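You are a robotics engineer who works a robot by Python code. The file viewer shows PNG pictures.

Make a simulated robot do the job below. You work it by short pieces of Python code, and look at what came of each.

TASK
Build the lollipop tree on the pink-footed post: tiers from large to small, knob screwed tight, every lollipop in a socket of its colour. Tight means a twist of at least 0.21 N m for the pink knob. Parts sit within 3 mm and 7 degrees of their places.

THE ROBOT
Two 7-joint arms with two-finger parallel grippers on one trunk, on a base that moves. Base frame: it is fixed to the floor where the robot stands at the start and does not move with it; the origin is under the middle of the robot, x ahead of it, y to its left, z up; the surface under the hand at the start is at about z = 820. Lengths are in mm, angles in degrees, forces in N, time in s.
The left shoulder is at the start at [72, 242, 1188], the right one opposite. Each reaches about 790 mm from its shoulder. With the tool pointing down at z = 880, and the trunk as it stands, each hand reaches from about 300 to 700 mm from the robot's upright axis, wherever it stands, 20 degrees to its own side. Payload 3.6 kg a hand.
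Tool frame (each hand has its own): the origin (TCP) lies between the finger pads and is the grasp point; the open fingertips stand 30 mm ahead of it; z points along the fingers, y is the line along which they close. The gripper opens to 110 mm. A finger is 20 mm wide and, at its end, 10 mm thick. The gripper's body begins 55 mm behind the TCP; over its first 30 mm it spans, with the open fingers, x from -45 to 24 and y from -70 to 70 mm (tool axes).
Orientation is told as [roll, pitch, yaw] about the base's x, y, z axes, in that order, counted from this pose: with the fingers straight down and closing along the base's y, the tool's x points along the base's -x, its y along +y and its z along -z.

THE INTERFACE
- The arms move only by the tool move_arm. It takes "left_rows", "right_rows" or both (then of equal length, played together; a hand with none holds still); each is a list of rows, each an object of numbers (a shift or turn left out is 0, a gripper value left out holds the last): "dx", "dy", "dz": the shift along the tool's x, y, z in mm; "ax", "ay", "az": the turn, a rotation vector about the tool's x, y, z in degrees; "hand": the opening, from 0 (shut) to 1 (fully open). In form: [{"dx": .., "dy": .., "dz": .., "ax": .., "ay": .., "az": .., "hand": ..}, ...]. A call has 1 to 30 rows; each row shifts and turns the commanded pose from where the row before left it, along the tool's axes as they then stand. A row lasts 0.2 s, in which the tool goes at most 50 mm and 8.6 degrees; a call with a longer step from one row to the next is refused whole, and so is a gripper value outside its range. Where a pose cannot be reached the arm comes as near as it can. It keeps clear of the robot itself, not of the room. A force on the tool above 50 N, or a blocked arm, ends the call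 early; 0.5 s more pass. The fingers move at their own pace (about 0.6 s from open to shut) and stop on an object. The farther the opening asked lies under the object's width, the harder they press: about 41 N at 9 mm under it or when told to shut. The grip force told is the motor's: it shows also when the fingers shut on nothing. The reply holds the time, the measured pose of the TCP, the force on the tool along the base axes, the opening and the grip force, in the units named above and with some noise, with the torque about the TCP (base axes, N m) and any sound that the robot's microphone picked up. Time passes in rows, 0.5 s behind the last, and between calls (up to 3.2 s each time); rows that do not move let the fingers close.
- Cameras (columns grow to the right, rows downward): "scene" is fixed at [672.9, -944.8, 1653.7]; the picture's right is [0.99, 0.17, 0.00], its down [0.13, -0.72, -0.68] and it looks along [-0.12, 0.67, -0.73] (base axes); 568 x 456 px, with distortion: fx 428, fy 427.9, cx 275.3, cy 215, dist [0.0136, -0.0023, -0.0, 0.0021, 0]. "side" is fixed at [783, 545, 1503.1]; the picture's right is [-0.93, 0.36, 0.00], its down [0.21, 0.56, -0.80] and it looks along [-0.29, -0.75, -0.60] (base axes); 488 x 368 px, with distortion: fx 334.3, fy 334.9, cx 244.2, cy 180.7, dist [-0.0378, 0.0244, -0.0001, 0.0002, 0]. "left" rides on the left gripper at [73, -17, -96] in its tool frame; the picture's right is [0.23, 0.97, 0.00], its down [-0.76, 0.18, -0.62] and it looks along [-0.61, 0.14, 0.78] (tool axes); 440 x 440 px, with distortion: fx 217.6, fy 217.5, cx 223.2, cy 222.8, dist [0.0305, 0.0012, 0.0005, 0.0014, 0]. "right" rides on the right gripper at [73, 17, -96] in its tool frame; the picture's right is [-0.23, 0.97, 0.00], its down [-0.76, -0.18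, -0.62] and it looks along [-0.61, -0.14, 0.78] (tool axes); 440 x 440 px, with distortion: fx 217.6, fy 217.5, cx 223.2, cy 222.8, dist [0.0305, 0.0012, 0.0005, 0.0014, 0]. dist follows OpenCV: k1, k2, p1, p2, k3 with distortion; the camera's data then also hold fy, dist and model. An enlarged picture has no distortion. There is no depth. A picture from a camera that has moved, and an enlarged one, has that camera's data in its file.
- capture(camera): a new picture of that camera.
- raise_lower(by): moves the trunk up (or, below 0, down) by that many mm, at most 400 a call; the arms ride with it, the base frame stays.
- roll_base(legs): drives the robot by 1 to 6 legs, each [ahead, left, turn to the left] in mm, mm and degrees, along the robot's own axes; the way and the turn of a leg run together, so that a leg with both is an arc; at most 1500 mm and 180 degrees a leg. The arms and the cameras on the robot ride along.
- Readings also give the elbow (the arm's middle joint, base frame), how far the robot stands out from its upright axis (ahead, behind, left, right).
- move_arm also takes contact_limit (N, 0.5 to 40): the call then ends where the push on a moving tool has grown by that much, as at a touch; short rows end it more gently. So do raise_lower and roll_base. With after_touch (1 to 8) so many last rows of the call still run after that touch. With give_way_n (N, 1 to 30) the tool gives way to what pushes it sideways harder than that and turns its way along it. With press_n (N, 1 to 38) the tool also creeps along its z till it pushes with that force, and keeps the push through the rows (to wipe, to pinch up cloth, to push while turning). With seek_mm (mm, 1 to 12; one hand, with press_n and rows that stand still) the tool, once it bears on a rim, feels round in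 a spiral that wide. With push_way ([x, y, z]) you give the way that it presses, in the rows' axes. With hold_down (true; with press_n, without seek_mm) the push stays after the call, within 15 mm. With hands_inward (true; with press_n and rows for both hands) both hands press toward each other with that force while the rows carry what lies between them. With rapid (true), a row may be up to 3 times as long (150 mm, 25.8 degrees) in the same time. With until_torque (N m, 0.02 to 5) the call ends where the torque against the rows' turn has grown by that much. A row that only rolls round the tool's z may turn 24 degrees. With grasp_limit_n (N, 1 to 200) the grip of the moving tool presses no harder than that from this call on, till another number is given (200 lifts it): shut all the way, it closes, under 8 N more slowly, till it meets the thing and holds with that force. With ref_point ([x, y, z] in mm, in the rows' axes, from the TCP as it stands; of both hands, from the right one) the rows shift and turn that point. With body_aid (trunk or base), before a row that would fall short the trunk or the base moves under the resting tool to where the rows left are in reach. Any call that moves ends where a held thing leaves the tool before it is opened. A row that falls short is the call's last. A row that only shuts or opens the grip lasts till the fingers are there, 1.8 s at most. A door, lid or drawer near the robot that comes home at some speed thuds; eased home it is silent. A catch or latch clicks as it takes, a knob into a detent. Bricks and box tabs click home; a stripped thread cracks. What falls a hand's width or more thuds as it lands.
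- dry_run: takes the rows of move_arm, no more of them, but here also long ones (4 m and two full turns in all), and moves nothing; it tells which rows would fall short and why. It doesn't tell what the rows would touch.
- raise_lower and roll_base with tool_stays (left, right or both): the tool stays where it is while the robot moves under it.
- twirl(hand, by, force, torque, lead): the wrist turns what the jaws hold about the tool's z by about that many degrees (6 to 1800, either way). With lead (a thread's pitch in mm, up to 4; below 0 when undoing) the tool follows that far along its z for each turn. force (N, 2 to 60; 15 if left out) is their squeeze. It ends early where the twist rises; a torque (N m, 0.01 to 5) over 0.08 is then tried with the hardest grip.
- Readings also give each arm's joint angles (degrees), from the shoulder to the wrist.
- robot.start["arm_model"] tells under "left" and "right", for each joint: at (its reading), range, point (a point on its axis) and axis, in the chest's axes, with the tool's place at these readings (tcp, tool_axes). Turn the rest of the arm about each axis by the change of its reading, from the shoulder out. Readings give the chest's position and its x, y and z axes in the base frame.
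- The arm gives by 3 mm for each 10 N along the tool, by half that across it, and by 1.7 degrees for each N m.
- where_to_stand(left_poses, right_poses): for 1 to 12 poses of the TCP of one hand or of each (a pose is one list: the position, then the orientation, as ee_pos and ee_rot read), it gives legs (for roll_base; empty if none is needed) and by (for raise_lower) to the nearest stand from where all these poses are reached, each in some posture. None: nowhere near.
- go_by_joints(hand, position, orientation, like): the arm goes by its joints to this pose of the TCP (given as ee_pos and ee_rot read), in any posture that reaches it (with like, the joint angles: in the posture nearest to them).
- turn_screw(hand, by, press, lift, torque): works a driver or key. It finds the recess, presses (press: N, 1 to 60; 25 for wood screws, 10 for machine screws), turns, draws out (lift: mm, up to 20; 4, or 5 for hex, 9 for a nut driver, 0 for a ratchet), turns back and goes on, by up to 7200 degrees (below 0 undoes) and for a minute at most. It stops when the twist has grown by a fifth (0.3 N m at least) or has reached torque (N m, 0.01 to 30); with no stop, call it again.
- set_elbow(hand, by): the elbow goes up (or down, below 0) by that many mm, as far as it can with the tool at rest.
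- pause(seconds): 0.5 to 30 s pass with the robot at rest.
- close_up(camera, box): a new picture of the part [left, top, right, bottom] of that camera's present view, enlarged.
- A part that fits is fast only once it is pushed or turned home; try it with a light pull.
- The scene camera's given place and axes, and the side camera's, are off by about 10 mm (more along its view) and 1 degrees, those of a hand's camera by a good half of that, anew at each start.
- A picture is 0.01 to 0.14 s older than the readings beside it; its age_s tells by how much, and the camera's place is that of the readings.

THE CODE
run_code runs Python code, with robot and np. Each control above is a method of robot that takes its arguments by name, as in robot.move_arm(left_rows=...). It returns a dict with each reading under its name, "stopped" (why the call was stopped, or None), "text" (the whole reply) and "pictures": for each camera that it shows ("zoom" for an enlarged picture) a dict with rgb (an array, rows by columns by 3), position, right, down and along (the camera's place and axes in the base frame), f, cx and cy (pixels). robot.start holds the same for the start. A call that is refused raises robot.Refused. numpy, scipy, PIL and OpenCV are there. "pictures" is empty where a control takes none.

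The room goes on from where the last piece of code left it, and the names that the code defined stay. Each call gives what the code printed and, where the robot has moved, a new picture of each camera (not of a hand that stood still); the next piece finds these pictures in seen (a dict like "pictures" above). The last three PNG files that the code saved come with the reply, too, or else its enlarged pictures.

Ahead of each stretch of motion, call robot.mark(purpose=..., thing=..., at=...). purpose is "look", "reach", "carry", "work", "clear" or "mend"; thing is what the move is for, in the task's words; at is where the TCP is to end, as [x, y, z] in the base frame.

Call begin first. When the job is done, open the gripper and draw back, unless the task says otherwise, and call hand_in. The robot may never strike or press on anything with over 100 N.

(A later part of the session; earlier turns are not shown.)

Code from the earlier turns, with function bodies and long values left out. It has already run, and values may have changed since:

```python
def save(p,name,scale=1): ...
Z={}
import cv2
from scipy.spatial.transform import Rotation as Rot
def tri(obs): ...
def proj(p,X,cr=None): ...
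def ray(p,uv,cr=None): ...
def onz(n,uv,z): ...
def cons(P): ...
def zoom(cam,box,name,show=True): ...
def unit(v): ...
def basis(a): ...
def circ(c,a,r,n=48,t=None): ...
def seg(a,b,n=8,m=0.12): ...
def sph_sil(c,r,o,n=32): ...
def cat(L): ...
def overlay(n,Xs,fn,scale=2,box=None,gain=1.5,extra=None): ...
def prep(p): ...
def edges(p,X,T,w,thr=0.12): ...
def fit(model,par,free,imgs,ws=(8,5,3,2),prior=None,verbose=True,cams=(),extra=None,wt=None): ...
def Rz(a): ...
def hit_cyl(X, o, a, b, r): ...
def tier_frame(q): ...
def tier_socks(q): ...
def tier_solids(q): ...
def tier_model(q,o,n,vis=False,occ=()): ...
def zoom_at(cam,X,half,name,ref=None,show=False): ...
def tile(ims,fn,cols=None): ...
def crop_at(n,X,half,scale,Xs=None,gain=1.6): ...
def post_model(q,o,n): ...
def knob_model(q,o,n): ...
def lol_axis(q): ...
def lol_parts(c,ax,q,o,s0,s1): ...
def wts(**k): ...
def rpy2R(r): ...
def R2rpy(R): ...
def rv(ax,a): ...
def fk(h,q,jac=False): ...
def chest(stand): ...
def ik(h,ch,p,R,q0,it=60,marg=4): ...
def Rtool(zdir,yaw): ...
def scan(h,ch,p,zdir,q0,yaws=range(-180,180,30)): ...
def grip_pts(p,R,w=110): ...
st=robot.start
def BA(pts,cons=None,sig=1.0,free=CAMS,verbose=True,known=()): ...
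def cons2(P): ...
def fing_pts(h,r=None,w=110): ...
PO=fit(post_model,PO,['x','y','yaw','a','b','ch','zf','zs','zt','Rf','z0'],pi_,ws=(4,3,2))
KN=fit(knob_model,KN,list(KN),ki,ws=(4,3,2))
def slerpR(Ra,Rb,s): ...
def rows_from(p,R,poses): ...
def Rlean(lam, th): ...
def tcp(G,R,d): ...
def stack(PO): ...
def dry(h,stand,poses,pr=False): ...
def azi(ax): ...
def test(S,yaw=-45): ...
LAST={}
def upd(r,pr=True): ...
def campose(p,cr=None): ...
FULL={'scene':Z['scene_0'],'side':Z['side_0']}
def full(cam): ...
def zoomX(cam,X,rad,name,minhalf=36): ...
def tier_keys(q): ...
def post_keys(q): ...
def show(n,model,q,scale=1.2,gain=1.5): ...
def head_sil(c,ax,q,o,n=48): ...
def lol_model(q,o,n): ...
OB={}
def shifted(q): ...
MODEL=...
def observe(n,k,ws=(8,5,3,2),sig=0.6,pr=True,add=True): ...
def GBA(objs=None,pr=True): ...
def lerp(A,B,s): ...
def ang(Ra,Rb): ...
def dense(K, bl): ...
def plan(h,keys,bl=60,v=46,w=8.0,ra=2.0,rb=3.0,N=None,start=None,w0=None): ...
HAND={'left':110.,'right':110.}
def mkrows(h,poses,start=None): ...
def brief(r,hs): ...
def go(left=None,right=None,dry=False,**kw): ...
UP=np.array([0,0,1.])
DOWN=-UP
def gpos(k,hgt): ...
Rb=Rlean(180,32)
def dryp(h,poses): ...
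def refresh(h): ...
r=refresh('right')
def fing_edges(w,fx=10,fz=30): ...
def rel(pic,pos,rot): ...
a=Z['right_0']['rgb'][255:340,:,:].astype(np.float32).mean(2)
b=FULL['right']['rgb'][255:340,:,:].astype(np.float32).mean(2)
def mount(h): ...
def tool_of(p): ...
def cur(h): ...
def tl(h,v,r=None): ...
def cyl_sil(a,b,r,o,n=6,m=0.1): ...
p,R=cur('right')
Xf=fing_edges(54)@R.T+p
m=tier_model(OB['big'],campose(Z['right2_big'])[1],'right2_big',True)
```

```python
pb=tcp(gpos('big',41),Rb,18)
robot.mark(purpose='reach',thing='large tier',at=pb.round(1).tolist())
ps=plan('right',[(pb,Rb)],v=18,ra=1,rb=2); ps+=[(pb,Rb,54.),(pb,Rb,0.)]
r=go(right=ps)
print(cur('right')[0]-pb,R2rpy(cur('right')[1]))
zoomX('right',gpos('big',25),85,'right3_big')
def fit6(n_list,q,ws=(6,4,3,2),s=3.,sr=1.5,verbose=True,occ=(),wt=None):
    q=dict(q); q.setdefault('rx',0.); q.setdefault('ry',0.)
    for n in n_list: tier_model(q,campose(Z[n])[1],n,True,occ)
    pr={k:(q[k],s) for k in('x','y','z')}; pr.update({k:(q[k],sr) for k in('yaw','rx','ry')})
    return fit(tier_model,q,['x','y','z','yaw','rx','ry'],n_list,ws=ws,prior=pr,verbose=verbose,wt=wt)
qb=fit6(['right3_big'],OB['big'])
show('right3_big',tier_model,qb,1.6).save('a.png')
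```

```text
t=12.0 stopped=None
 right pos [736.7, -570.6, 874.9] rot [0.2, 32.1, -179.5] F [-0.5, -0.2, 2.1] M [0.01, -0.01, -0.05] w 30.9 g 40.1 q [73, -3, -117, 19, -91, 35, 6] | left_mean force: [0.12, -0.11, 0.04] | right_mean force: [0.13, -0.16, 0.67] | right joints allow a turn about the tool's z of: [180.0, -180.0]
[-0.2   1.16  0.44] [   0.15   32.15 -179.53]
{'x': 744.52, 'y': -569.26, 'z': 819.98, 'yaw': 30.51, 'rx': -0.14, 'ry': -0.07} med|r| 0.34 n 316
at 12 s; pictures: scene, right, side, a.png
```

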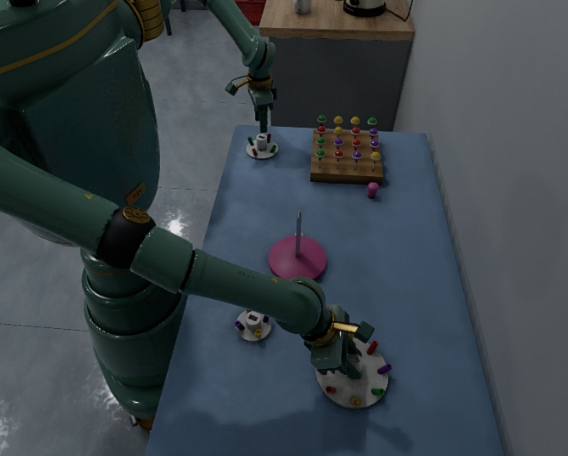

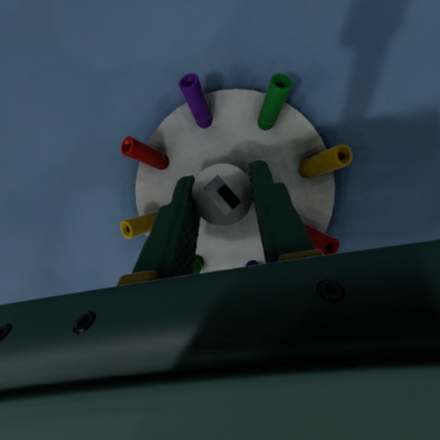

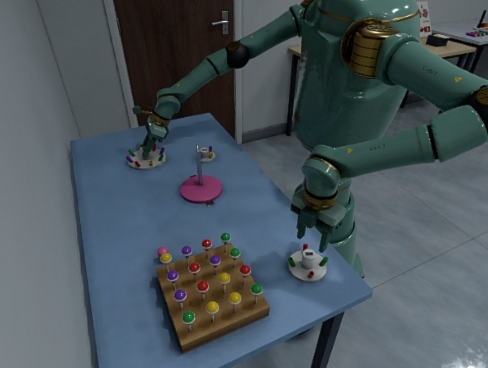

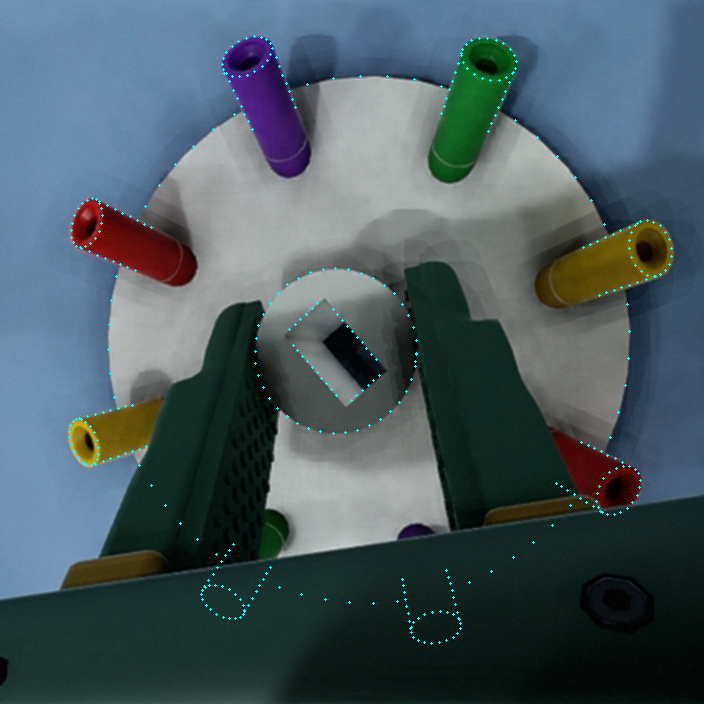

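```python
def in_tool(h,q,tp=None):
    p,R=tp or cur(h); Rq,c=tier_frame(q); return R.T@(c-p),R.T@Rq
def tool_for(held,c,Rq):
    R=Rq@held[1].T; return np.asarray(c)-R@held[0],R
def q_from(q,c,Rq):
    q=dict(q); yaw=np.degrees(np.arctan2(Rq[1,0],Rq[0,0])); a=np.degrees(Rot.from_matrix(Rq@Rz(-yaw)).as_rotvec())
    q.update(x=c[0],y=c[1],z=c[2],yaw=yaw+a[2],rx=a[0],ry=a[1]); return q
def q_now(h,q,held):
    p,R=cur(h); return q_from(q,p+R@held[0],R@held[1])
hb=in_tool('right',qb); print(hb)
PS=shifted(PO); print({k:round(v,2) for k,v in PS.items()})
Pp=np.array([PO['x'],PO['y'],0]); c0=tier_frame(qb)[1]; y0=qb['yaw']
TIP=991.
keys=[tool_for(hb,c0+UP*130,Rz(y0+8)),tool_for(hb,c0*[.5,.5,0]+Pp*.5+UP*1035,Rz(y0+40)),tool_for(hb,Pp+UP*1035,Rz(PO['yaw'])),tool_for(hb,Pp+UP*(TIP+12),Rz(PO['yaw']))]
ps=plan('right',keys,bl=[70,70,(50,20)],v=40)
for w in ps:
    c=w[0]+w[1]@hb[0]; print((c-Pp).round(),end=' ')
if go(right=ps,dry=True):
    robot.mark(purpose='carry',thing='large tier',at=tool_for(hb,Pp+UP*PS['zf'],Rz(PO['yaw']))[0].round(1).tolist())
    r=go(right=ps)
    q=q_now('right',OB['big'],hb); c=tier_frame(q)[1]
    zoomX('right',c+UP*25,85,'right4_big'); zoomX('scene',c,95,'s4_big'); zoomX('side',c,95,'d4_big')
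    qs=fit6(['s4_big','d4_big'],q); qh=fit6(['right4_big'],q)
    tile([show('s4_big',tier_model,qs,1.3),show('d4_big',tier_model,qs,1.3),show('right4_big',tier_model,qh,1.3)],'a.png')
```

```text
(array([-22.01,  -0.24,  52.27]), array([[ 0.73, -0.43,  0.53],
       [-0.5 , -0.86, -0.  ],
       [ 0.46, -0.27, -0.85]]))
{'x': 600.78, 'y': -318.31, 'yaw': np.float64(94.84), 'a': np.float64(17.97), 'b': np.float64(10.03), 'ch': np.float64(2.41), 'zf': np.float64(843.32), 'zs': np.float64(972.32), 'zt': np.float64(976.33), 'ze': np.float64(990.56), 'r': 3, 'r2': 2, 'Rf': np.float64(69.78), 'z0': np.float64(819.03), 'dz': -0.42}
[ 144. -251.  830.] [ 144. -251.  858.] [ 143. -250.  896.] [ 138. -241.  933.] [ 127. -222.  965.] [ 112. -195.  988.] [  95. -165. 1007.] [  77. -133. 1022.] [  58. -100. 1032.] [  38.  -66. 1035.] [  19.  -32. 1035.] [   3.   -5. 1026.] [   0.    0. 1009.] [   0.    0. 1003.] dry: [14] every row is in reach
t=15.4 stopped=None
 right pos [597.7, -325.4, 1056.4] rot [0.5, 32.1, -115.3] F [0.7, -0.2, -1.2] M [0.0, 0.01, 0.01] w 30.9 g 40.8 q [101, 6, -112, 84, -88, 43, -18] | right joints allow a turn about the tool's z of: [190.0, -150.0]
{'x': 600.32, 'y': -318.35, 'z': 999.88, 'yaw': 94.56, 'rx': -0.17, 'ry': -0.24} med|r| 0.27 n 699
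{'x': 599.99, 'y': -317.58, 'z': 999.85, 'yaw': 94.47, 'rx': -0.28, 'ry': -0.22} med|r| 0.25 n 325
at 15 s; pictures: scene, right, side
```

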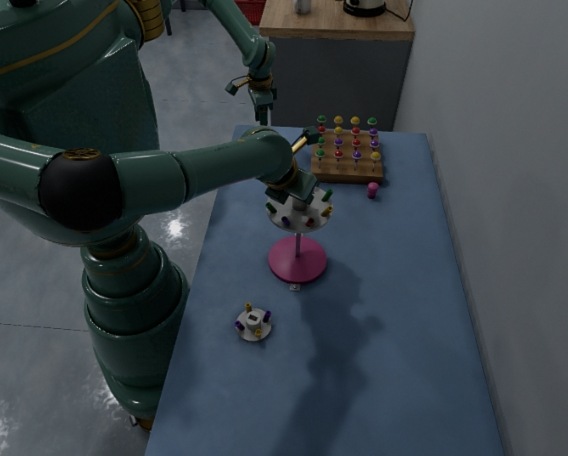

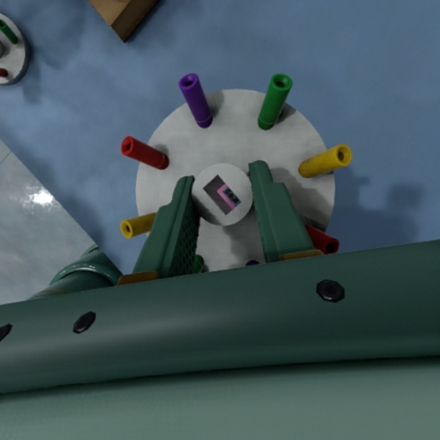

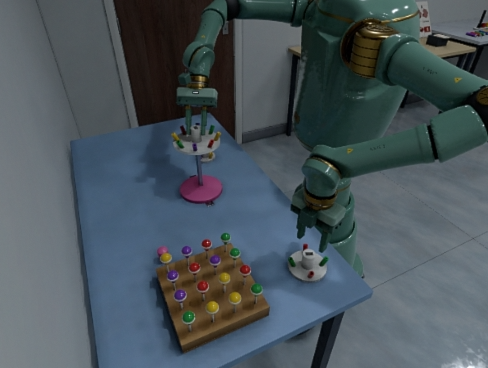

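```python
hb=in_tool('right',qs)
keys=[tool_for(hb,Pp+UP*990,Rz(PO['yaw'])),tool_for(hb,Pp+UP*(PS['zf']-1.5),Rz(PO['yaw']))]
ps=plan('right',keys,bl=3,v=8,ra=1,rb=4); print(len(ps))
r=go(right=ps,contact_limit=12)
q=q_now('right',OB['big'],hb); c=tier_frame(q)[1]; print('tier at',c,'seat',PS['zf'])
zoomX('right',c+UP*25,85,'right5_big'); zoomX('scene',c,95,'s5_big'); zoomX('side',c,95,'d5_big')
qs=fit6(['s5_big','d5_big'],q)
tile([show('s5_big',tier_model,qs,1.1),show('d5_big',tier_model,qs,1.3)],'a.png')
```

```text
23
t=22.2 stopped=None
 right pos [597.1, -326.9, 898.9] rot [0.0, 32.1, -114.9] F [-1.1, 2.7, -1.0] M [0.08, 0.05, -0.03] w 30.9 g 40.6 q [80, 0, -116, 66, -90, 34, -27] | right joints allow a turn about the tool's z of: [200.0, -140.0]
tier at [ 601.22 -318.31  842.19] seat 843.319413934905
{'x': 601.19, 'y': -318.66, 'z': 843.18, 'yaw': 95.15, 'rx': -0.09, 'ry': 0.03} med|r| 0.29 n 661
at 22 s; pictures: scene, right, side, a.png
```

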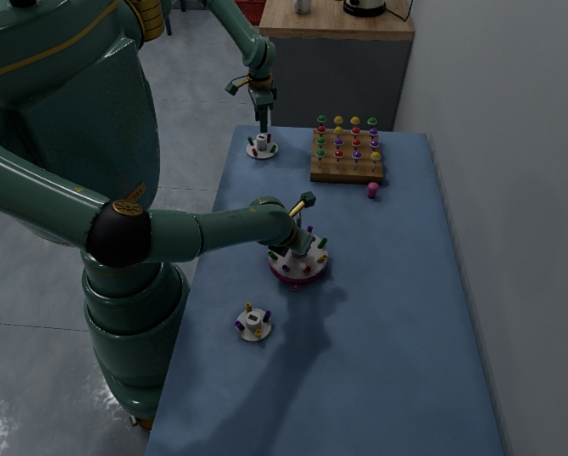

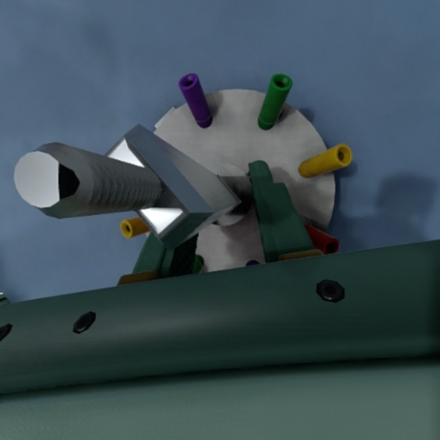

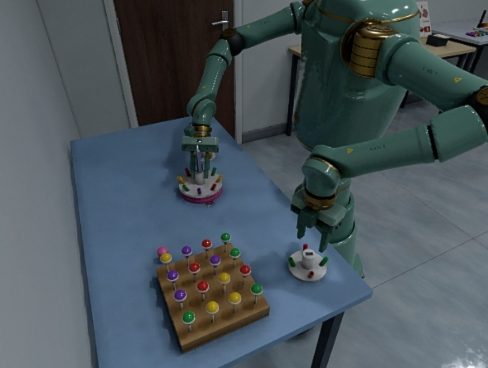

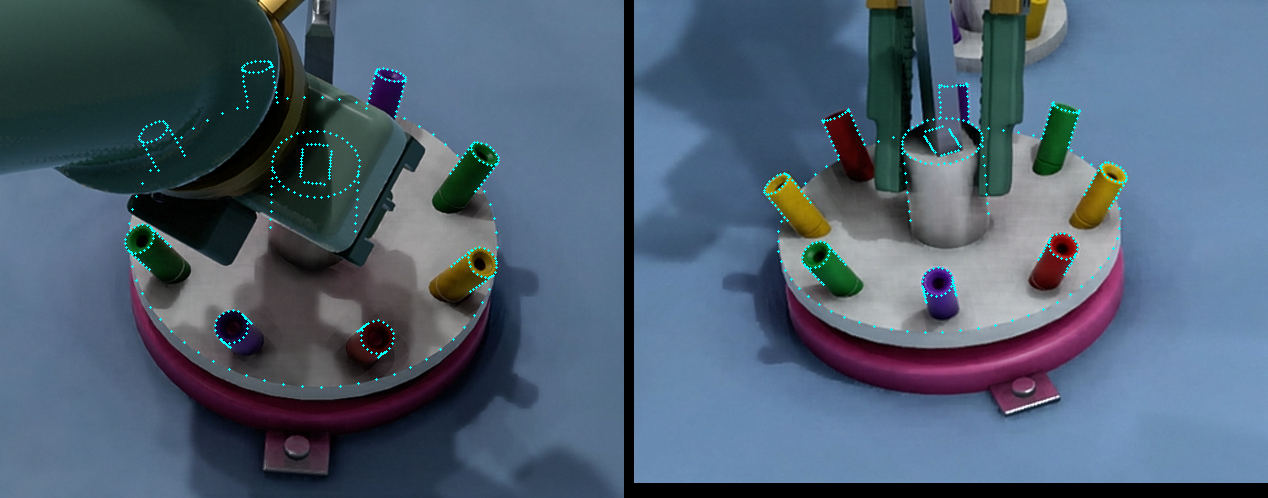

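```python
p,R=cur('right')
ps=[(p-UP*d,R,0.) for d in(1,2,3,4,5)]
r=go(right=ps,contact_limit=4)
zoomX('scene',c,95,'s6_big'); zoomX('side',c,95,'d6_big')
qs=fit6(['s6_big','d6_big'],qs); print(cur('right')[0]-p)
```

```text
t=23.3 stopped=stopped in row 3 (right hand): the force on the tool changed by as much as was asked; the commanded pose now lies on the row's line, as far along as the tool got
 right pos [597.1, -326.9, 898.9] rot [0.0, 32.2, -114.9] F [-1.1, 1.9, -0.1] M [-0.04, -0.04, -0.02] w 30.9 g 40.8 q [80, 0, -116, 66, -90, 34, -27] | right joints allow a turn about the tool's z of: [200.0, -140.0] | stopped in row 3 (right hand): the force on the tool changed by as much as was asked; the commanded pose now lies on the row's line, as far along as the tool got
{'x': 601.19, 'y': -318.7, 'z': 843.19, 'yaw': 95.18, 'rx': -0.12, 'ry': 0.05} med|r| 0.28 n 672
[ 0.02 -0.06  0.01]
at 23 s; pictures: scene, side, 471_zoom.png, 472_zoom.png
```

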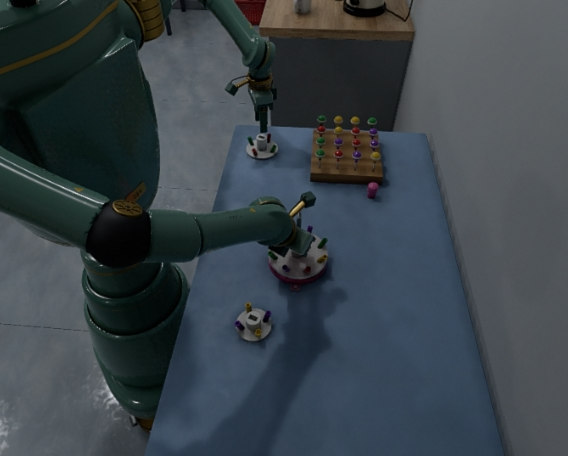

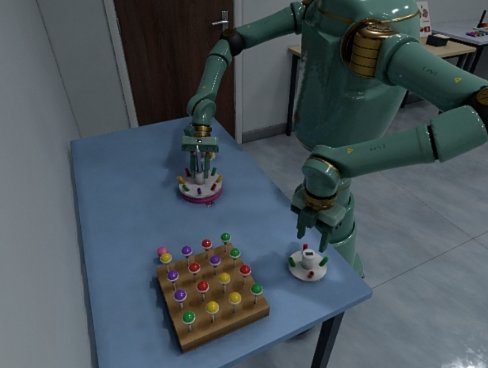

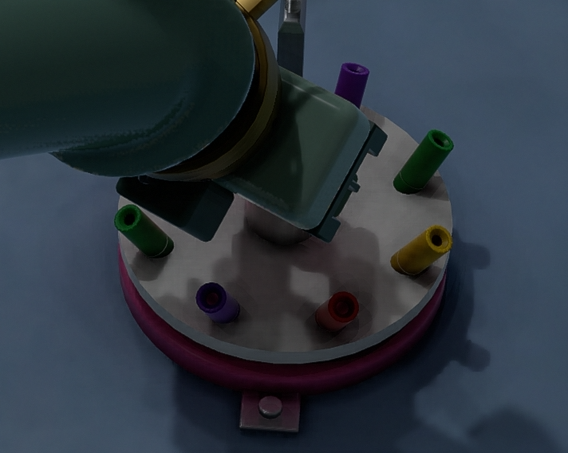

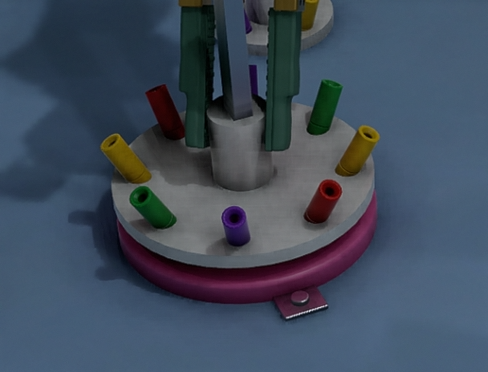

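```python
p,R=cur('right'); pe=p-R[:,2]*75
robot.mark(purpose='clear',thing='large tier',at=pe.round(1).tolist())
ps=[(p,R,54.)]+plan('right',[(pe,R)],v=30,ra=1.5,rb=1,w0=54.)
r=go(right=ps)
Rs=Rtool(DOWN,OB['small']['yaw']-90); psm=gpos('small',46); pm=gpos('mid',58); Rm=Rtool(DOWN,OB['mid']['yaw']+45)
pr_=plan('right',[(psm+UP*130+[10,25,0],slerpR(R,Rs,.75),46),(psm+UP*45,Rs,45)],bl=60,v=36)
pl_=plan('left',[(pm,Rm)],N=len(pr_))
pr_+=[pr_[-1]]; pl_+=[(pm,Rm,0.)]
if go(pl_,pr_,dry=True):
    robot.mark(purpose='reach',thing='middle tier',at=pm.round(1).tolist())
    r=go(pl_,pr_)
    zoomX('left',gpos('mid',25),62,'left7_mid'); zoomX('right',gpos('small',20),50,'right7_small')
    qm=fit6(['left7_mid'],OB['mid']); q3=fit6(['right7_small'],OB['small']); print({k:round(OB['small'][k],2) for k in('x','y','z','yaw')},{k:round(OB['mid'][k],2) for k in('x','y','z','yaw')})
    tile([show('left7_mid',tier_model,qm,1.3),show('right7_small',tier_model,q3,1.3)],'a.png')
```

```text
t=25.0 stopped=None
 right pos [580.5, -362.5, 962.1] rot [0.0, 32.2, -114.9] F [-0.2, 0.2, 0.4] M [0.0, 0.04, -0.02] w 53.8 g 0.0 q [91, 10, -117, 84, -94, 35, -18] | right joints allow a turn about the tool's z of: [230.0, -150.0]
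dry: [9, 9] every row is in reach
t=27.7 stopped=None
 left pos [429.6, 86.5, 876.8] rot [-0.1, 0.1, 25.5] F [1.2, 0.4, 0.5] M [-0.03, 0.0, 0.05] w 30.6 g 40.9 q [83, 96, -128, 119, 76, -55, 88]
 right pos [536.5, -507.8, 911.6] rot [0.2, -0.1, -104.0] F [0.5, 0.7, -0.2] M [0.0, -0.05, -0.01] w 44.8 g 0.2 q [96, 12, -129, 84, -100, 60, -38] | left joints allow a turn about the tool's z of: [260.0, -80.0] | right joints allow a turn about the tool's z of: [240.0, -130.0]
{'x': 428.48, 'y': 87.56, 'z': 817.71, 'yaw': -19.62, 'rx': -0.03, 'ry': 0.03} med|r| 0.32 n 233
{'x': 534.56, 'y': -507.5, 'z': 819.3, 'yaw': -13.94, 'rx': -0.06, 'ry': -0.1} med|r| 0.26 n 279
{'x': 535.34, 'y': -507.44, 'z': 819.04, 'yaw': -13.9} {'x': 429.51, 'y': 87.03, 'z': 818.93, 'yaw': -19.47}
at 28 s; pictures: scene, right, left, side, a.png
```

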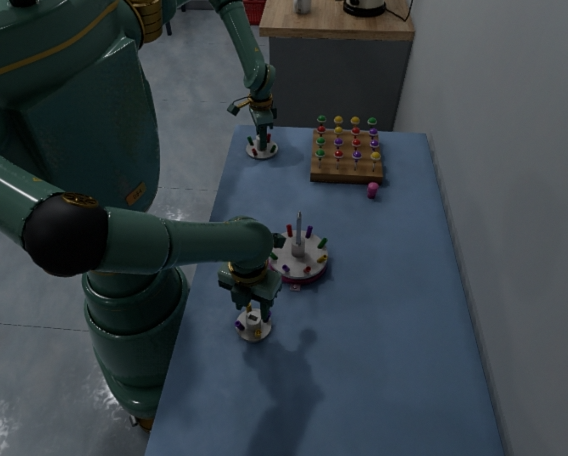

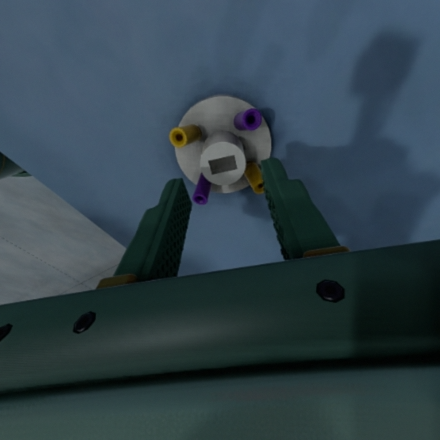

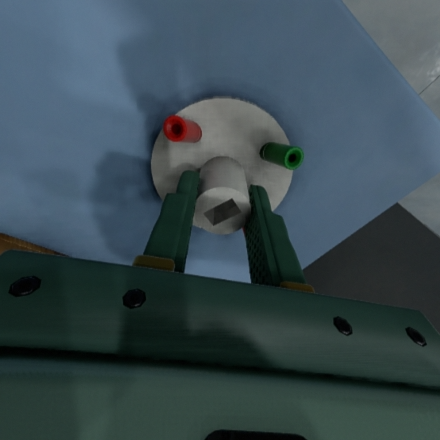

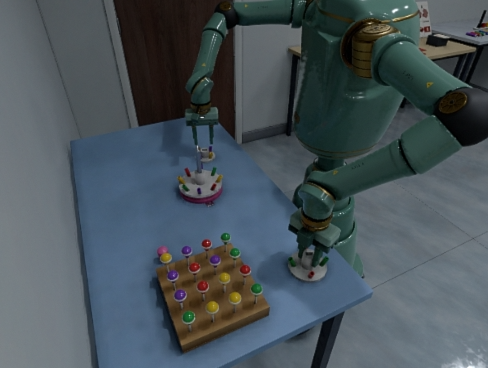

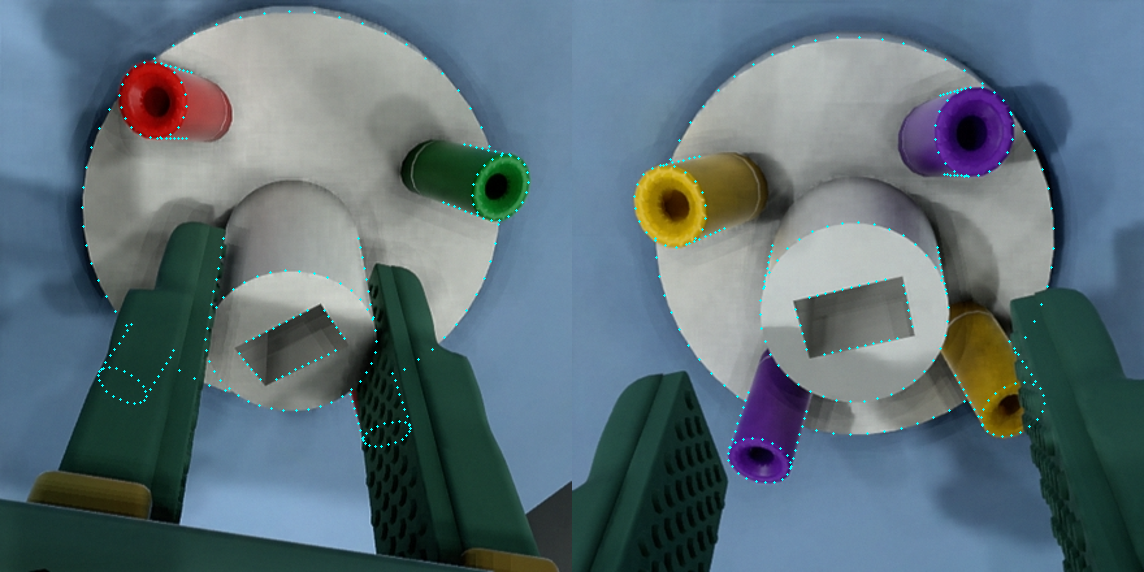

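```python
hm=in_tool('left',qm); print(hm[0])
c0=tier_frame(qm)[1]; y0=qm['yaw']; y1=PO['yaw']-180
keys=[tool_for(hm,c0+UP*110,Rz(y0-5)),tool_for(hm,c0*[.4,.4,0]+Pp*.6+UP*1030,Rz(y0-42)),tool_for(hm,Pp+UP*1035,Rz(y1)),tool_for(hm,Pp+UP*(TIP+12),Rz(y1))]
ps=plan('left',keys,bl=[70,70,(50,20)],v=42)
for w in ps: print((w[0]+w[1]@hm[0]-Pp).round(),end=' ')
print(dryp('left',[w[:2] for w in ps]+[tool_for(hm,Pp+UP*892,Rz(y1))]))
if go(left=ps,dry=True):
    robot.mark(purpose='carry',thing='middle tier',at=tool_for(hm,Pp+UP*893.2,Rz(y1))[0].round(1).tolist())
    r=go(left=ps)
    q=q_now('left',OB['mid'],hm); c=tier_frame(q)[1]; print(c)
    zoomX('scene',c,75,'s8_mid'); zoomX('side',c,75,'d8_mid')
    qs=fit6(['s8_mid','d8_mid'],q)
    tile([show('s8_mid',tier_model,qs,1.1),show('d8_mid',tier_model,qs,1.3)],'a.png')
```

```text
[ 0.24 -0.07 57.3 ]
[-172.  406.  828.] [-172.  406.  857.] [-170.  400.  896.] [-162.  381.  929.] [-149.  351.  951.] [-135.  317.  965.] [-120.  283.  979.] [-106.  249.  994.] [ -91.  215. 1008.] [ -77.  180. 1019.] [ -61.  145. 1027.] [ -46.  108. 1032.] [ -31.   72. 1033.] [ -15.   36. 1034.] [  -3.    6. 1027.] [   0.    0. 1010.] [   0.    0. 1003.] every row is in reach
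dry: [17] every row is in reach
t=31.8 stopped=None
 left pos [602.7, -320.4, 1062.3] rot [0.2, 0.3, -40.1] F [0.2, 0.6, -0.6] M [-0.03, -0.01, -0.01] w 30.6 g 40.7 q [90, 28, -90, 93, 120, -107, 73] | left joints allow a turn about the tool's z of: [270.0, -130.0]
[ 603.43 -320.06 1005.06]
{'x': 601.55, 'y': -320.01, 'z': 1004.91, 'yaw': -84.96, 'rx': 0.33, 'ry': 0.1} med|r| 0.29 n 446
at 32 s; pictures: scene, left, side, a.png
```

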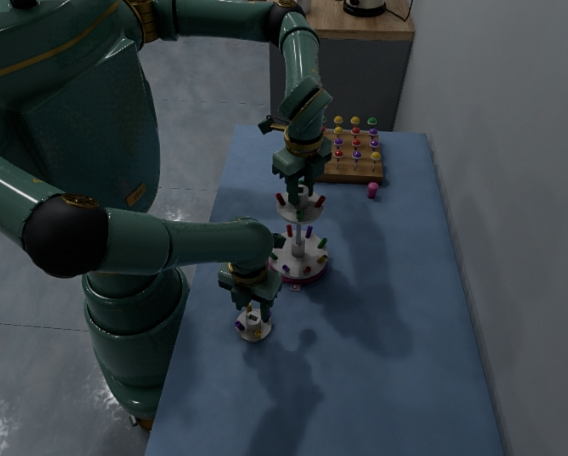

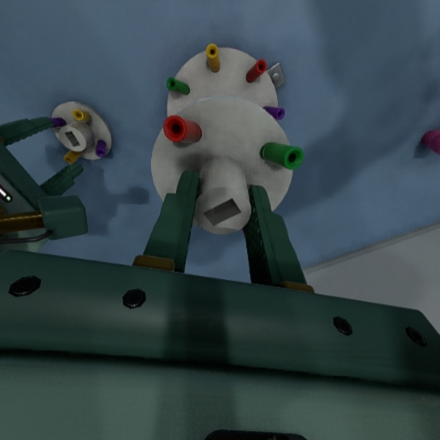

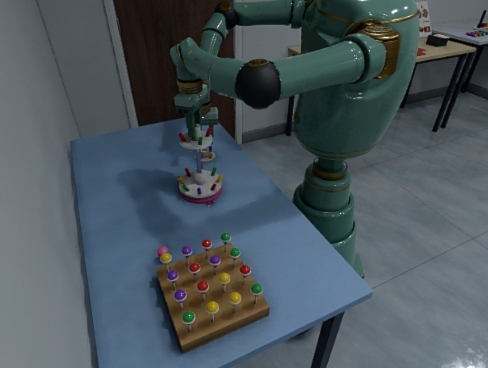

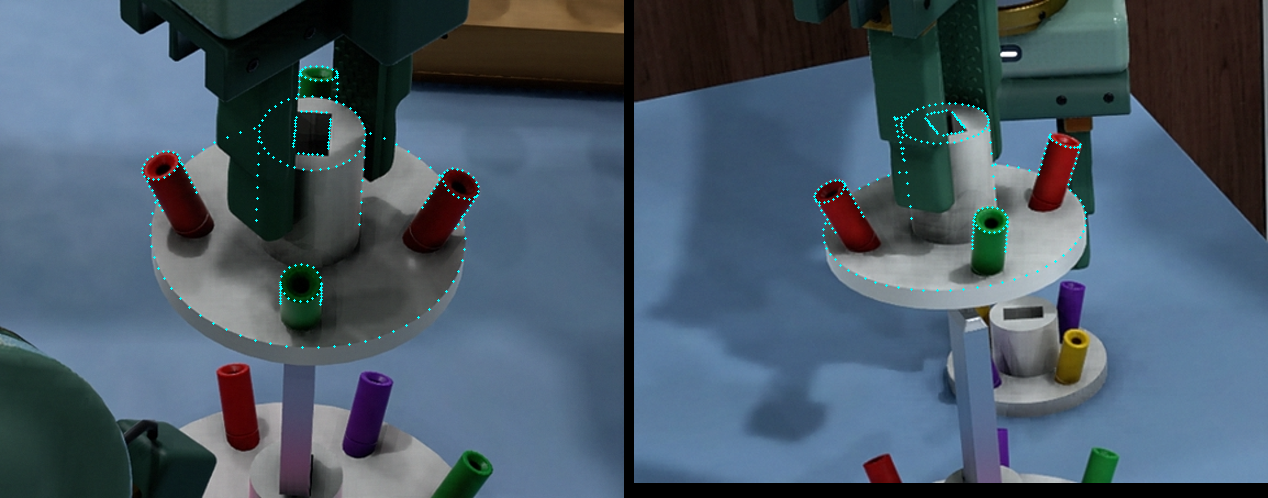

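```python
hm=in_tool('left',qs); Pq=Pp+[0.15,-0.1,0]
keys=[tool_for(hm,Pq+UP*994,Rz(y1)),tool_for(hm,Pq+UP*(893.2-3.5),Rz(y1))]
ps=plan('left',keys,bl=3,v=6,ra=1,rb=4); print(len(ps))
r=go(left=ps,contact_limit=8)
q=q_now('left',OB['mid'],hm); c=tier_frame(q)[1]; print('tier at',c)
zoomX('scene',c,75,'s9_mid'); zoomX('side',c,75,'d9_mid')
qs=fit6(['s9_mid','d9_mid'],q)
tile([show('s9_mid',tier_model,qs,1.1),show('d9_mid',tier_model,qs,1.3)],'a.png')
```

```text
22
t=37.4 stopped=None
 left pos [601.8, -316.9, 950.7] rot [-0.1, -0.1, -40.0] F [1.1, -1.5, 6.0] M [0.04, 0.0, 0.01] w 30.6 g 40.7 q [77, 26, -92, 87, 104, -96, 66] | left joints allow a turn about the tool's z of: [240.0, -110.0]
tier at [ 599.37 -318.84  892.69]
{'x': 600.52, 'y': -317.99, 'z': 893.22, 'yaw': -84.86, 'rx': -0.18, 'ry': -0.0} med|r| 0.44 n 431
at 37 s; pictures: scene, left, side, a.png
```

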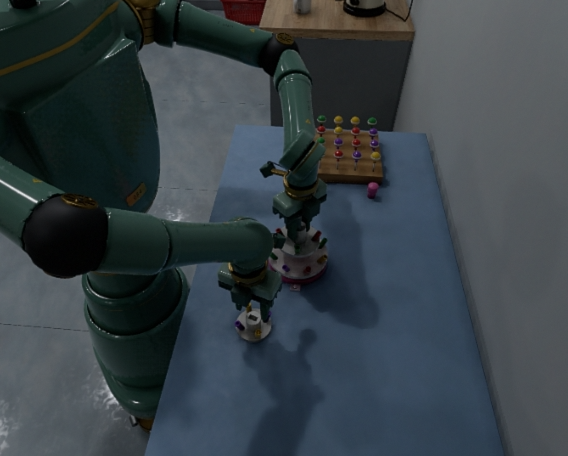

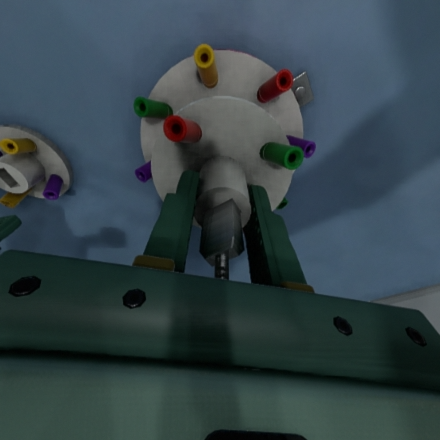

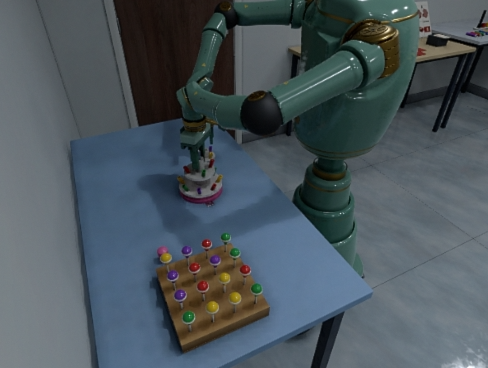

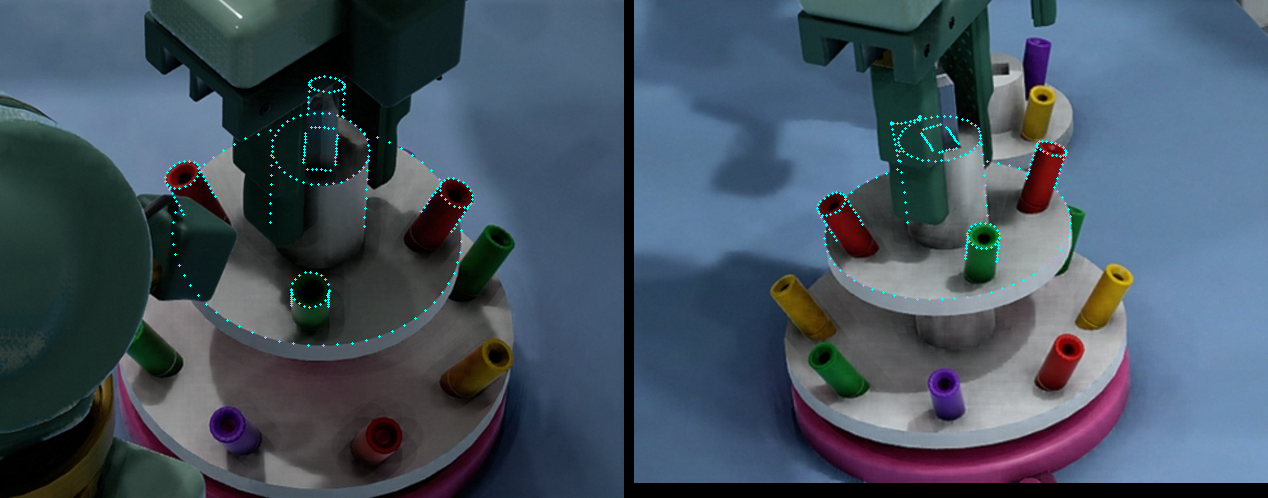

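```python
def skew(v): return np.array([[0,-v[2],v[1]],[v[2],0,-v[0]],[-v[1],v[0],0]])
def logR(R): return Rot.from_matrix(R).as_rotvec()
def meas(h):
    p=FULL.get(h)
    if p is None or p['shot']!=(h,LAST['t']): p=full(h)
    p1,R1=tool_of(p); p2,R2=np.array(LAST[h+'_ee_pos'],float),rpy2R(LAST[h+'_ee_rot'])
    return (p1+p2)/2,slerpR(R1,R2,.5)
EST={}
def est_reset(h):
    p,R=meas(h); F=np.array(LAST[h+'_wrist_force'])
    if np.linalg.norm(F)>2.5: p=p-R@((R.T@F)*[.15,.15,.3])
    EST[h]=[p,R,np.diag([.7**2]*3+[np.radians(.15)**2]*3)]
def est_update(h,pm_,Rm_,sp=.7,sr=.15,pr=True):
    p,R,S=EST[h]; y=np.concatenate([pm_-p,logR(Rm_@R.T)]); N=np.diag([sp**2]*3+[np.radians(sr)**2]*3)
    K=S@np.linalg.inv(S+N); d=K@y; EST[h]=[p+d[:3],Rot.from_rotvec(d[3:]).as_matrix()@R,(np.eye(6)-K)@S]
    if pr: print(f' {h} innovation',y[:3].round(1),np.degrees(y[3:]).round(2))
def est_move(h,poses,stopped):
    p,R,S=EST[h]; pm_,Rm_=meas(h); F=np.array(LAST[h+'_wrist_force']); ex=np.zeros((6,6))
    if np.linalg.norm(F)>2.5: pm_=pm_-Rm_@((Rm_.T@F)*[.15,.15,.3])
    pn,Rn=poses[-1][:2]
    if stopped:
        K=[(p,R,0.)]+list(poses); best=None
        for a,b in zip(K,K[1:]):
            d=b[0]-a[0]; L=d@d
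            if L<1e-6: continue
            s=np.clip((pm_-a[0])@d/L,0,1); e=np.linalg.norm(a[0]+s*d-pm_)
            if best is None or e<best[0]: best=(e,a[0]+s*d,slerpR(a[1],b[1],s),unit(d))
        if best is None or best[0]>3: return est_reset(h)
        _,pn,Rn,u=best; ex[:3,:3]=np.outer(u,u)*4
    A=np.eye(6); A[:3,3:]=-skew(pn-p)
    EST[h]=[np.array(pn),Rn,A@S@A.T+ex+np.diag([.08**2]*3+[np.radians(.015)**2]*3)]
    if np.linalg.norm(pm_-pn)>5: print(' far off',pm_-pn); return est_reset(h)
    est_update(h,pm_,Rm_,.7 if np.linalg.norm(F)<2.5 else 1.2)
def cur(h): return EST[h][0].copy(),EST[h][1].copy()
def go(left=None,right=None,dry=False,**kw):
    a={}; hs=[]
    for h,ps in(('left',left),('right',right)):
        if ps is not None: a[h+'_rows']=mkrows(h,ps); hs.append(h)
    if dry:
        t=robot.dry_run(**a)['text']; ok='every row is in reach' in t
        if not ok: print('dry:',[len(v) for v in a.values()],t)
        return ok
    r=robot.move_arm(**a,**kw); upd(r,False); brief(r,hs)
    for h,ps in(('left',left),('right',right)):
        if ps is not None: HAND[h]=ps[-1][2]; est_move(h,ps,r['stopped'])
    return r
def brief(r,hs):
    s=f"t={r['t']} stopped={r['stopped']}"
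    for h in hs: s+=f"\n {h} pos {r[h+'_ee_pos']} rot {r[h+'_ee_rot']} F {r[h+'_wrist_force']} M {r[h+'_moment']} w {r[h+'_gripper_width']} g {r[h+'_grasp_force']} q {np.round(r[h+'_joint angles']).astype(int).tolist()}"
    std=('t:','left_','right_','trunk travel','robot x','stands out','chest ','left joints allow','right joints allow')
    ex=[l for l in r['text'].split('\n') if (not l.startswith(std) or any(l.startswith(h+'_mean') for h in hs)) and l!=r['stopped']]
    print(s+(' | '+' | '.join(ex) if ex else ''))
est_reset('left'); est_reset('right')
p,R=cur('left'); pe=np.array([p[0],p[1],1045.])
Rk=Rtool(DOWN,-30); pk=gk=np.array([KN['x'],KN['y'],819+46.])
ps=[(p,R,50.)]+plan('left',[(pe,R)],v=34,ra=1.5,rb=1,w0=50.)
robot.mark(purpose='clear',thing='middle tier',at=pe.round(1).tolist())
r=go(left=ps)
pl_=plan('left',[(pe+[30,50,15],R),(pk+UP*150,Rk),(pk+UP*60,Rk,46)],bl=70,v=42)
psm=gpos('small',46)
pr_=plan('right',[(psm,Rs)],N=len(pl_)); pl_+=[pl_[-1]]; pr_+=[(psm,Rs,0.)]
if go(pl_,pr_,dry=True):
    robot.mark(purpose='reach',thing='small tier',at=psm.round(1).tolist())
    r=go(pl_,pr_)
    zoomX('right',gpos('small',20),50,'right10_small'); zoomX('left',gk-UP*22,35,'left10_knob')
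    q3=fit6(['right10_small'],OB['small'])
    tile([show('right10_small',tier_model,q3,1.3),show('left10_knob',MODEL['knob'],KN,1.3)],'a.png')
```

```text
t=39.7 stopped=None
 left pos [600.8, -318.7, 1043.2] rot [-0.1, 0.0, -40.0] F [-0.3, 0.7, -0.2] M [0.0, 0.02, 0.03] w 50.4 g 0.0 q [88, 28, -91, 93, 117, -104, 72]
 left innovation [-0.6 -1.1 -1.8] [0.07 0.13 0.03]
t=43.8 stopped=None
 left pos [770.5, -60.6, 924.8] rot [0.0, -0.1, -30.1] F [-0.1, 0.4, 0.8] M [0.01, 0.02, 0.04] w 46.9 g 0.0 q [73, 35, -80, 40, 107, -89, 15]
 right pos [536.9, -506.3, 864.6] rot [-0.3, 0.0, -104.0] F [1.1, 0.6, -0.5] M [0.0, 0.0, -0.02] w 30.8 g 40.8 q [88, 11, -128, 78, -102, 59, -39]
 left innovation [ 1.6  1.8 -0.7] [-0.03 -0.08 -0.11]
 right innovation [1.1 1.6 0.3] [ 0.11  0.23 -0.09]
{'x': 535.77, 'y': -505.72, 'z': 821.13, 'yaw': -13.92, 'rx': 0.05, 'ry': -0.1} med|r| 0.46 n 236
at 44 s; pictures: scene, right, left, side, a.png
```

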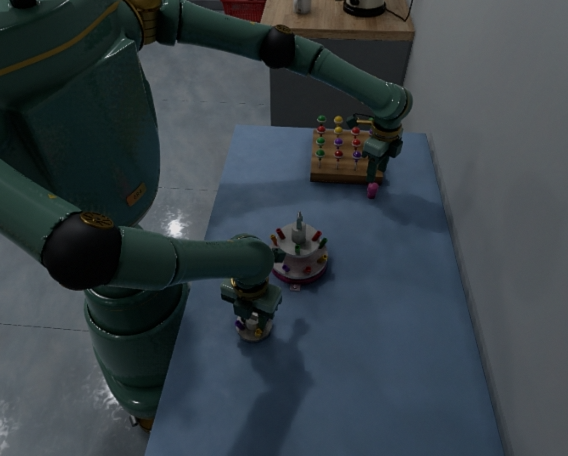

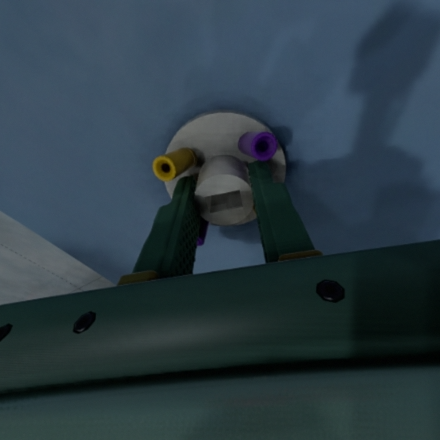

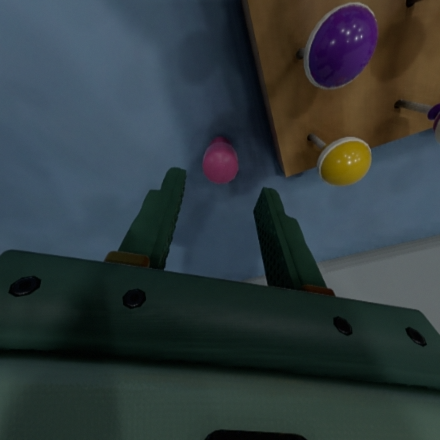

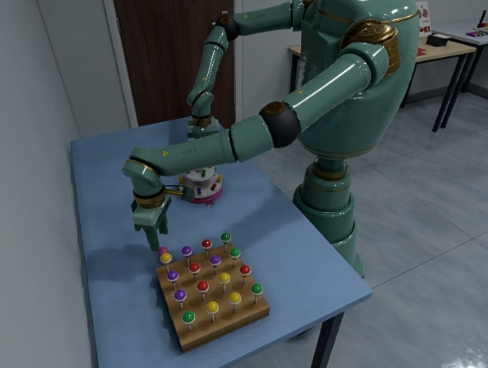

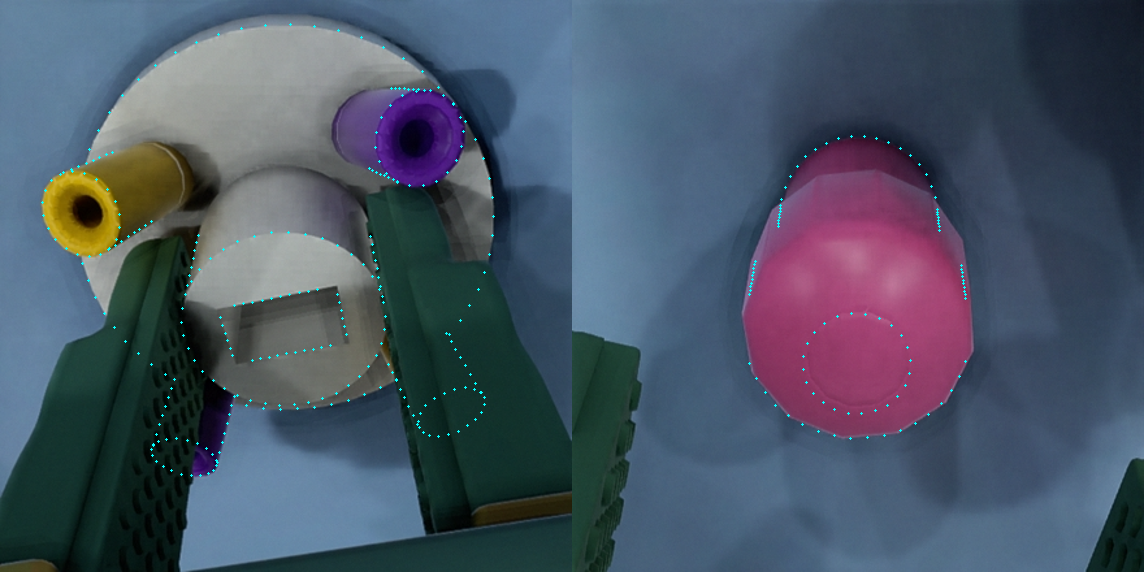

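```python
hs_=in_tool('right',q3,tool_of(Z['right10_small'])); print(hs_[0])
p,R=cur('right'); c0=p+R@hs_[0]; y0=q3['yaw']
keys=[tool_for(hs_,c0+UP*130,Rz(y0-15)),tool_for(hs_,c0*[.6,.6,0]+Pp*.4+UP*1030,Rz(y0-42)),tool_for(hs_,Pq+UP*1032,Rz(y1)),tool_for(hs_,Pq+UP*(TIP+12),Rz(y1))]
ps=plan('right',keys,bl=[60,50,(45,20)],v=40)
for w in ps: print((w[0]+w[1]@hs_[0]-Pp).round(),end=' ')
OB['big'].update(x=601.0,y=-318.5,z=843.2,yaw=95.1); OB['mid'].update(x=600.6,y=-318.1,z=893.2,yaw=-84.9)
if go(right=ps,dry=True):
    robot.mark(purpose='carry',thing='small tier',at=tool_for(hs_,Pp+UP*943.2,Rz(y1))[0].round(1).tolist())
    r=go(right=ps)
    q=q_now('right',OB['small'],hs_); c=tier_frame(q)[1]; print(c)
    zoomX('scene',c,60,'s11_small'); zoomX('side',c,60,'d11_small'); zoomX('right',Pp+UP*900,100,'right11_tree'); zoomX('right',c+UP*20,50,'right11_small')
    tile([show('s11_small',tier_model,q,1.0),show('d11_small',tier_model,q,1.),show('right11_tree',tier_model,OB['big'],1.0)],'a.png')
```

```text
[-0.44 -0.05 45.  ]
[ -65. -189.  830.] [ -65. -189.  860.] [ -65. -188.  899.] [ -63. -182.  938.] [ -57. -165.  972.] [ -50. -144.  997.] [ -42. -120. 1016.] [ -32.  -94. 1027.] [ -22.  -65. 1031.] [ -12.  -34. 1031.] [  -3.   -9. 1026.] [   0.   -0. 1010.] [   0.   -0. 1003.] t=46.8 stopped=None
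 right pos [602.1, -319.1, 1047.0] rot [-0.3, 0.1, -175.4] F [-1.0, 0.1, -0.9] M [0.02, 0.01, -0.01] w 30.8 g 40.8 q [102, -17, -116, 52, -91, 86, 20]
 right innovation [ 0.6 -0.3 -0.8] [ 0.06 -0.1  -0.22]
[ 601.29 -318.58 1002.74]
at 47 s; pictures: scene, right, side, a.png
```

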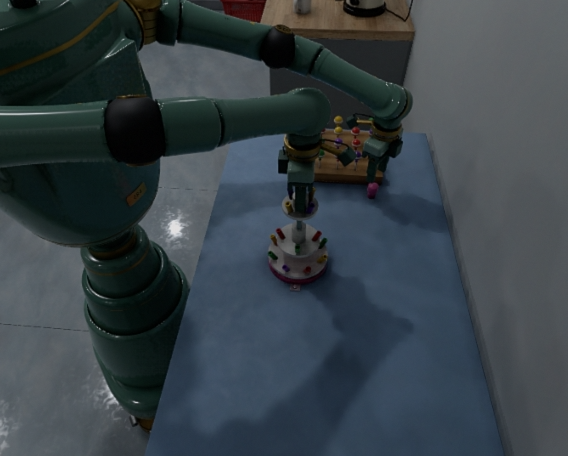

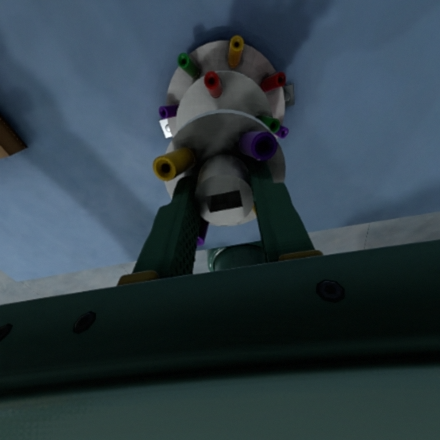

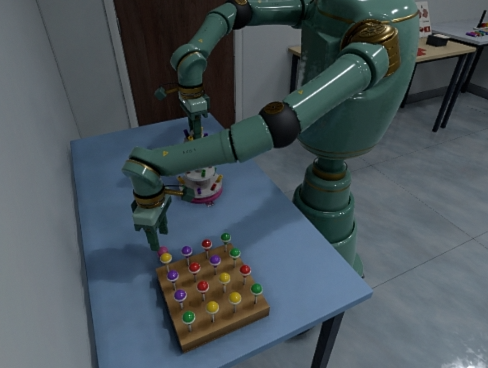

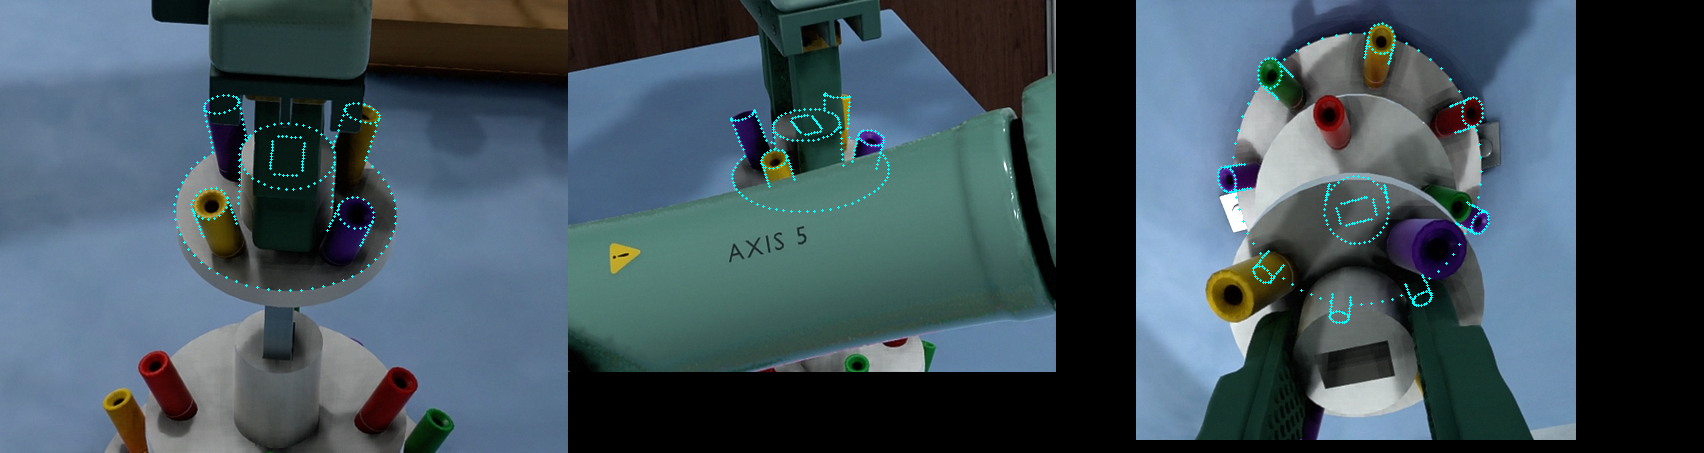

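```python
qs=fit6(['s11_small','d11_small'],q,ws=(4,3,2),s=1.0,sr=.3)
e=tier_frame(qs)[1]-c; print(e)
if np.linalg.norm(e)<2.5:
    hs_=in_tool('right',qs)
    keys=[tool_for(hs_,Pq+UP*994,Rz(y1)),tool_for(hs_,Pq+UP*(943.2-3.),Rz(y1))]
    ps=plan('right',keys,bl=3,v=6,ra=1,rb=4); print(len(ps))
    r=go(right=ps,contact_limit=8)
    q=q_now('right',OB['small'],hs_); c=tier_frame(q)[1]; print('tier at',c)
    q['z']=943.2
    zoomX('scene',c,60,'s12_small'); qs=fit6(['s12_small'],q,ws=(4,3,2),s=1.0,sr=.3)
    show('s12_small',tier_model,qs,1.3).save('a.png')
```

```text
{'x': 601.46, 'y': -318.32, 'z': 1002.61, 'yaw': -85.45, 'rx': -0.09, 'ry': 0.12} med|r| 0.45 n 373
[ 0.16  0.26 -0.13]
13
t=49.9 stopped=None
 right pos [602.1, -318.4, 987.3] rot [-0.2, 0.2, -174.8] F [1.3, 1.0, 4.6] M [-0.03, 0.02, -0.03] w 30.8 g 41.3 q [94, -19, -119, 48, -93, 81, 20]
 right innovation [-0.1  0.5  1.2] [-0.2  -0.04  0.15]
tier at [ 600.85 -318.34  940.26]
{'x': 600.66, 'y': -317.46, 'z': 942.01, 'yaw': -85.02, 'rx': -0.26, 'ry': 0.01} med|r| 0.31 n 231
at 50 s; pictures: scene, right, side, a.png
```

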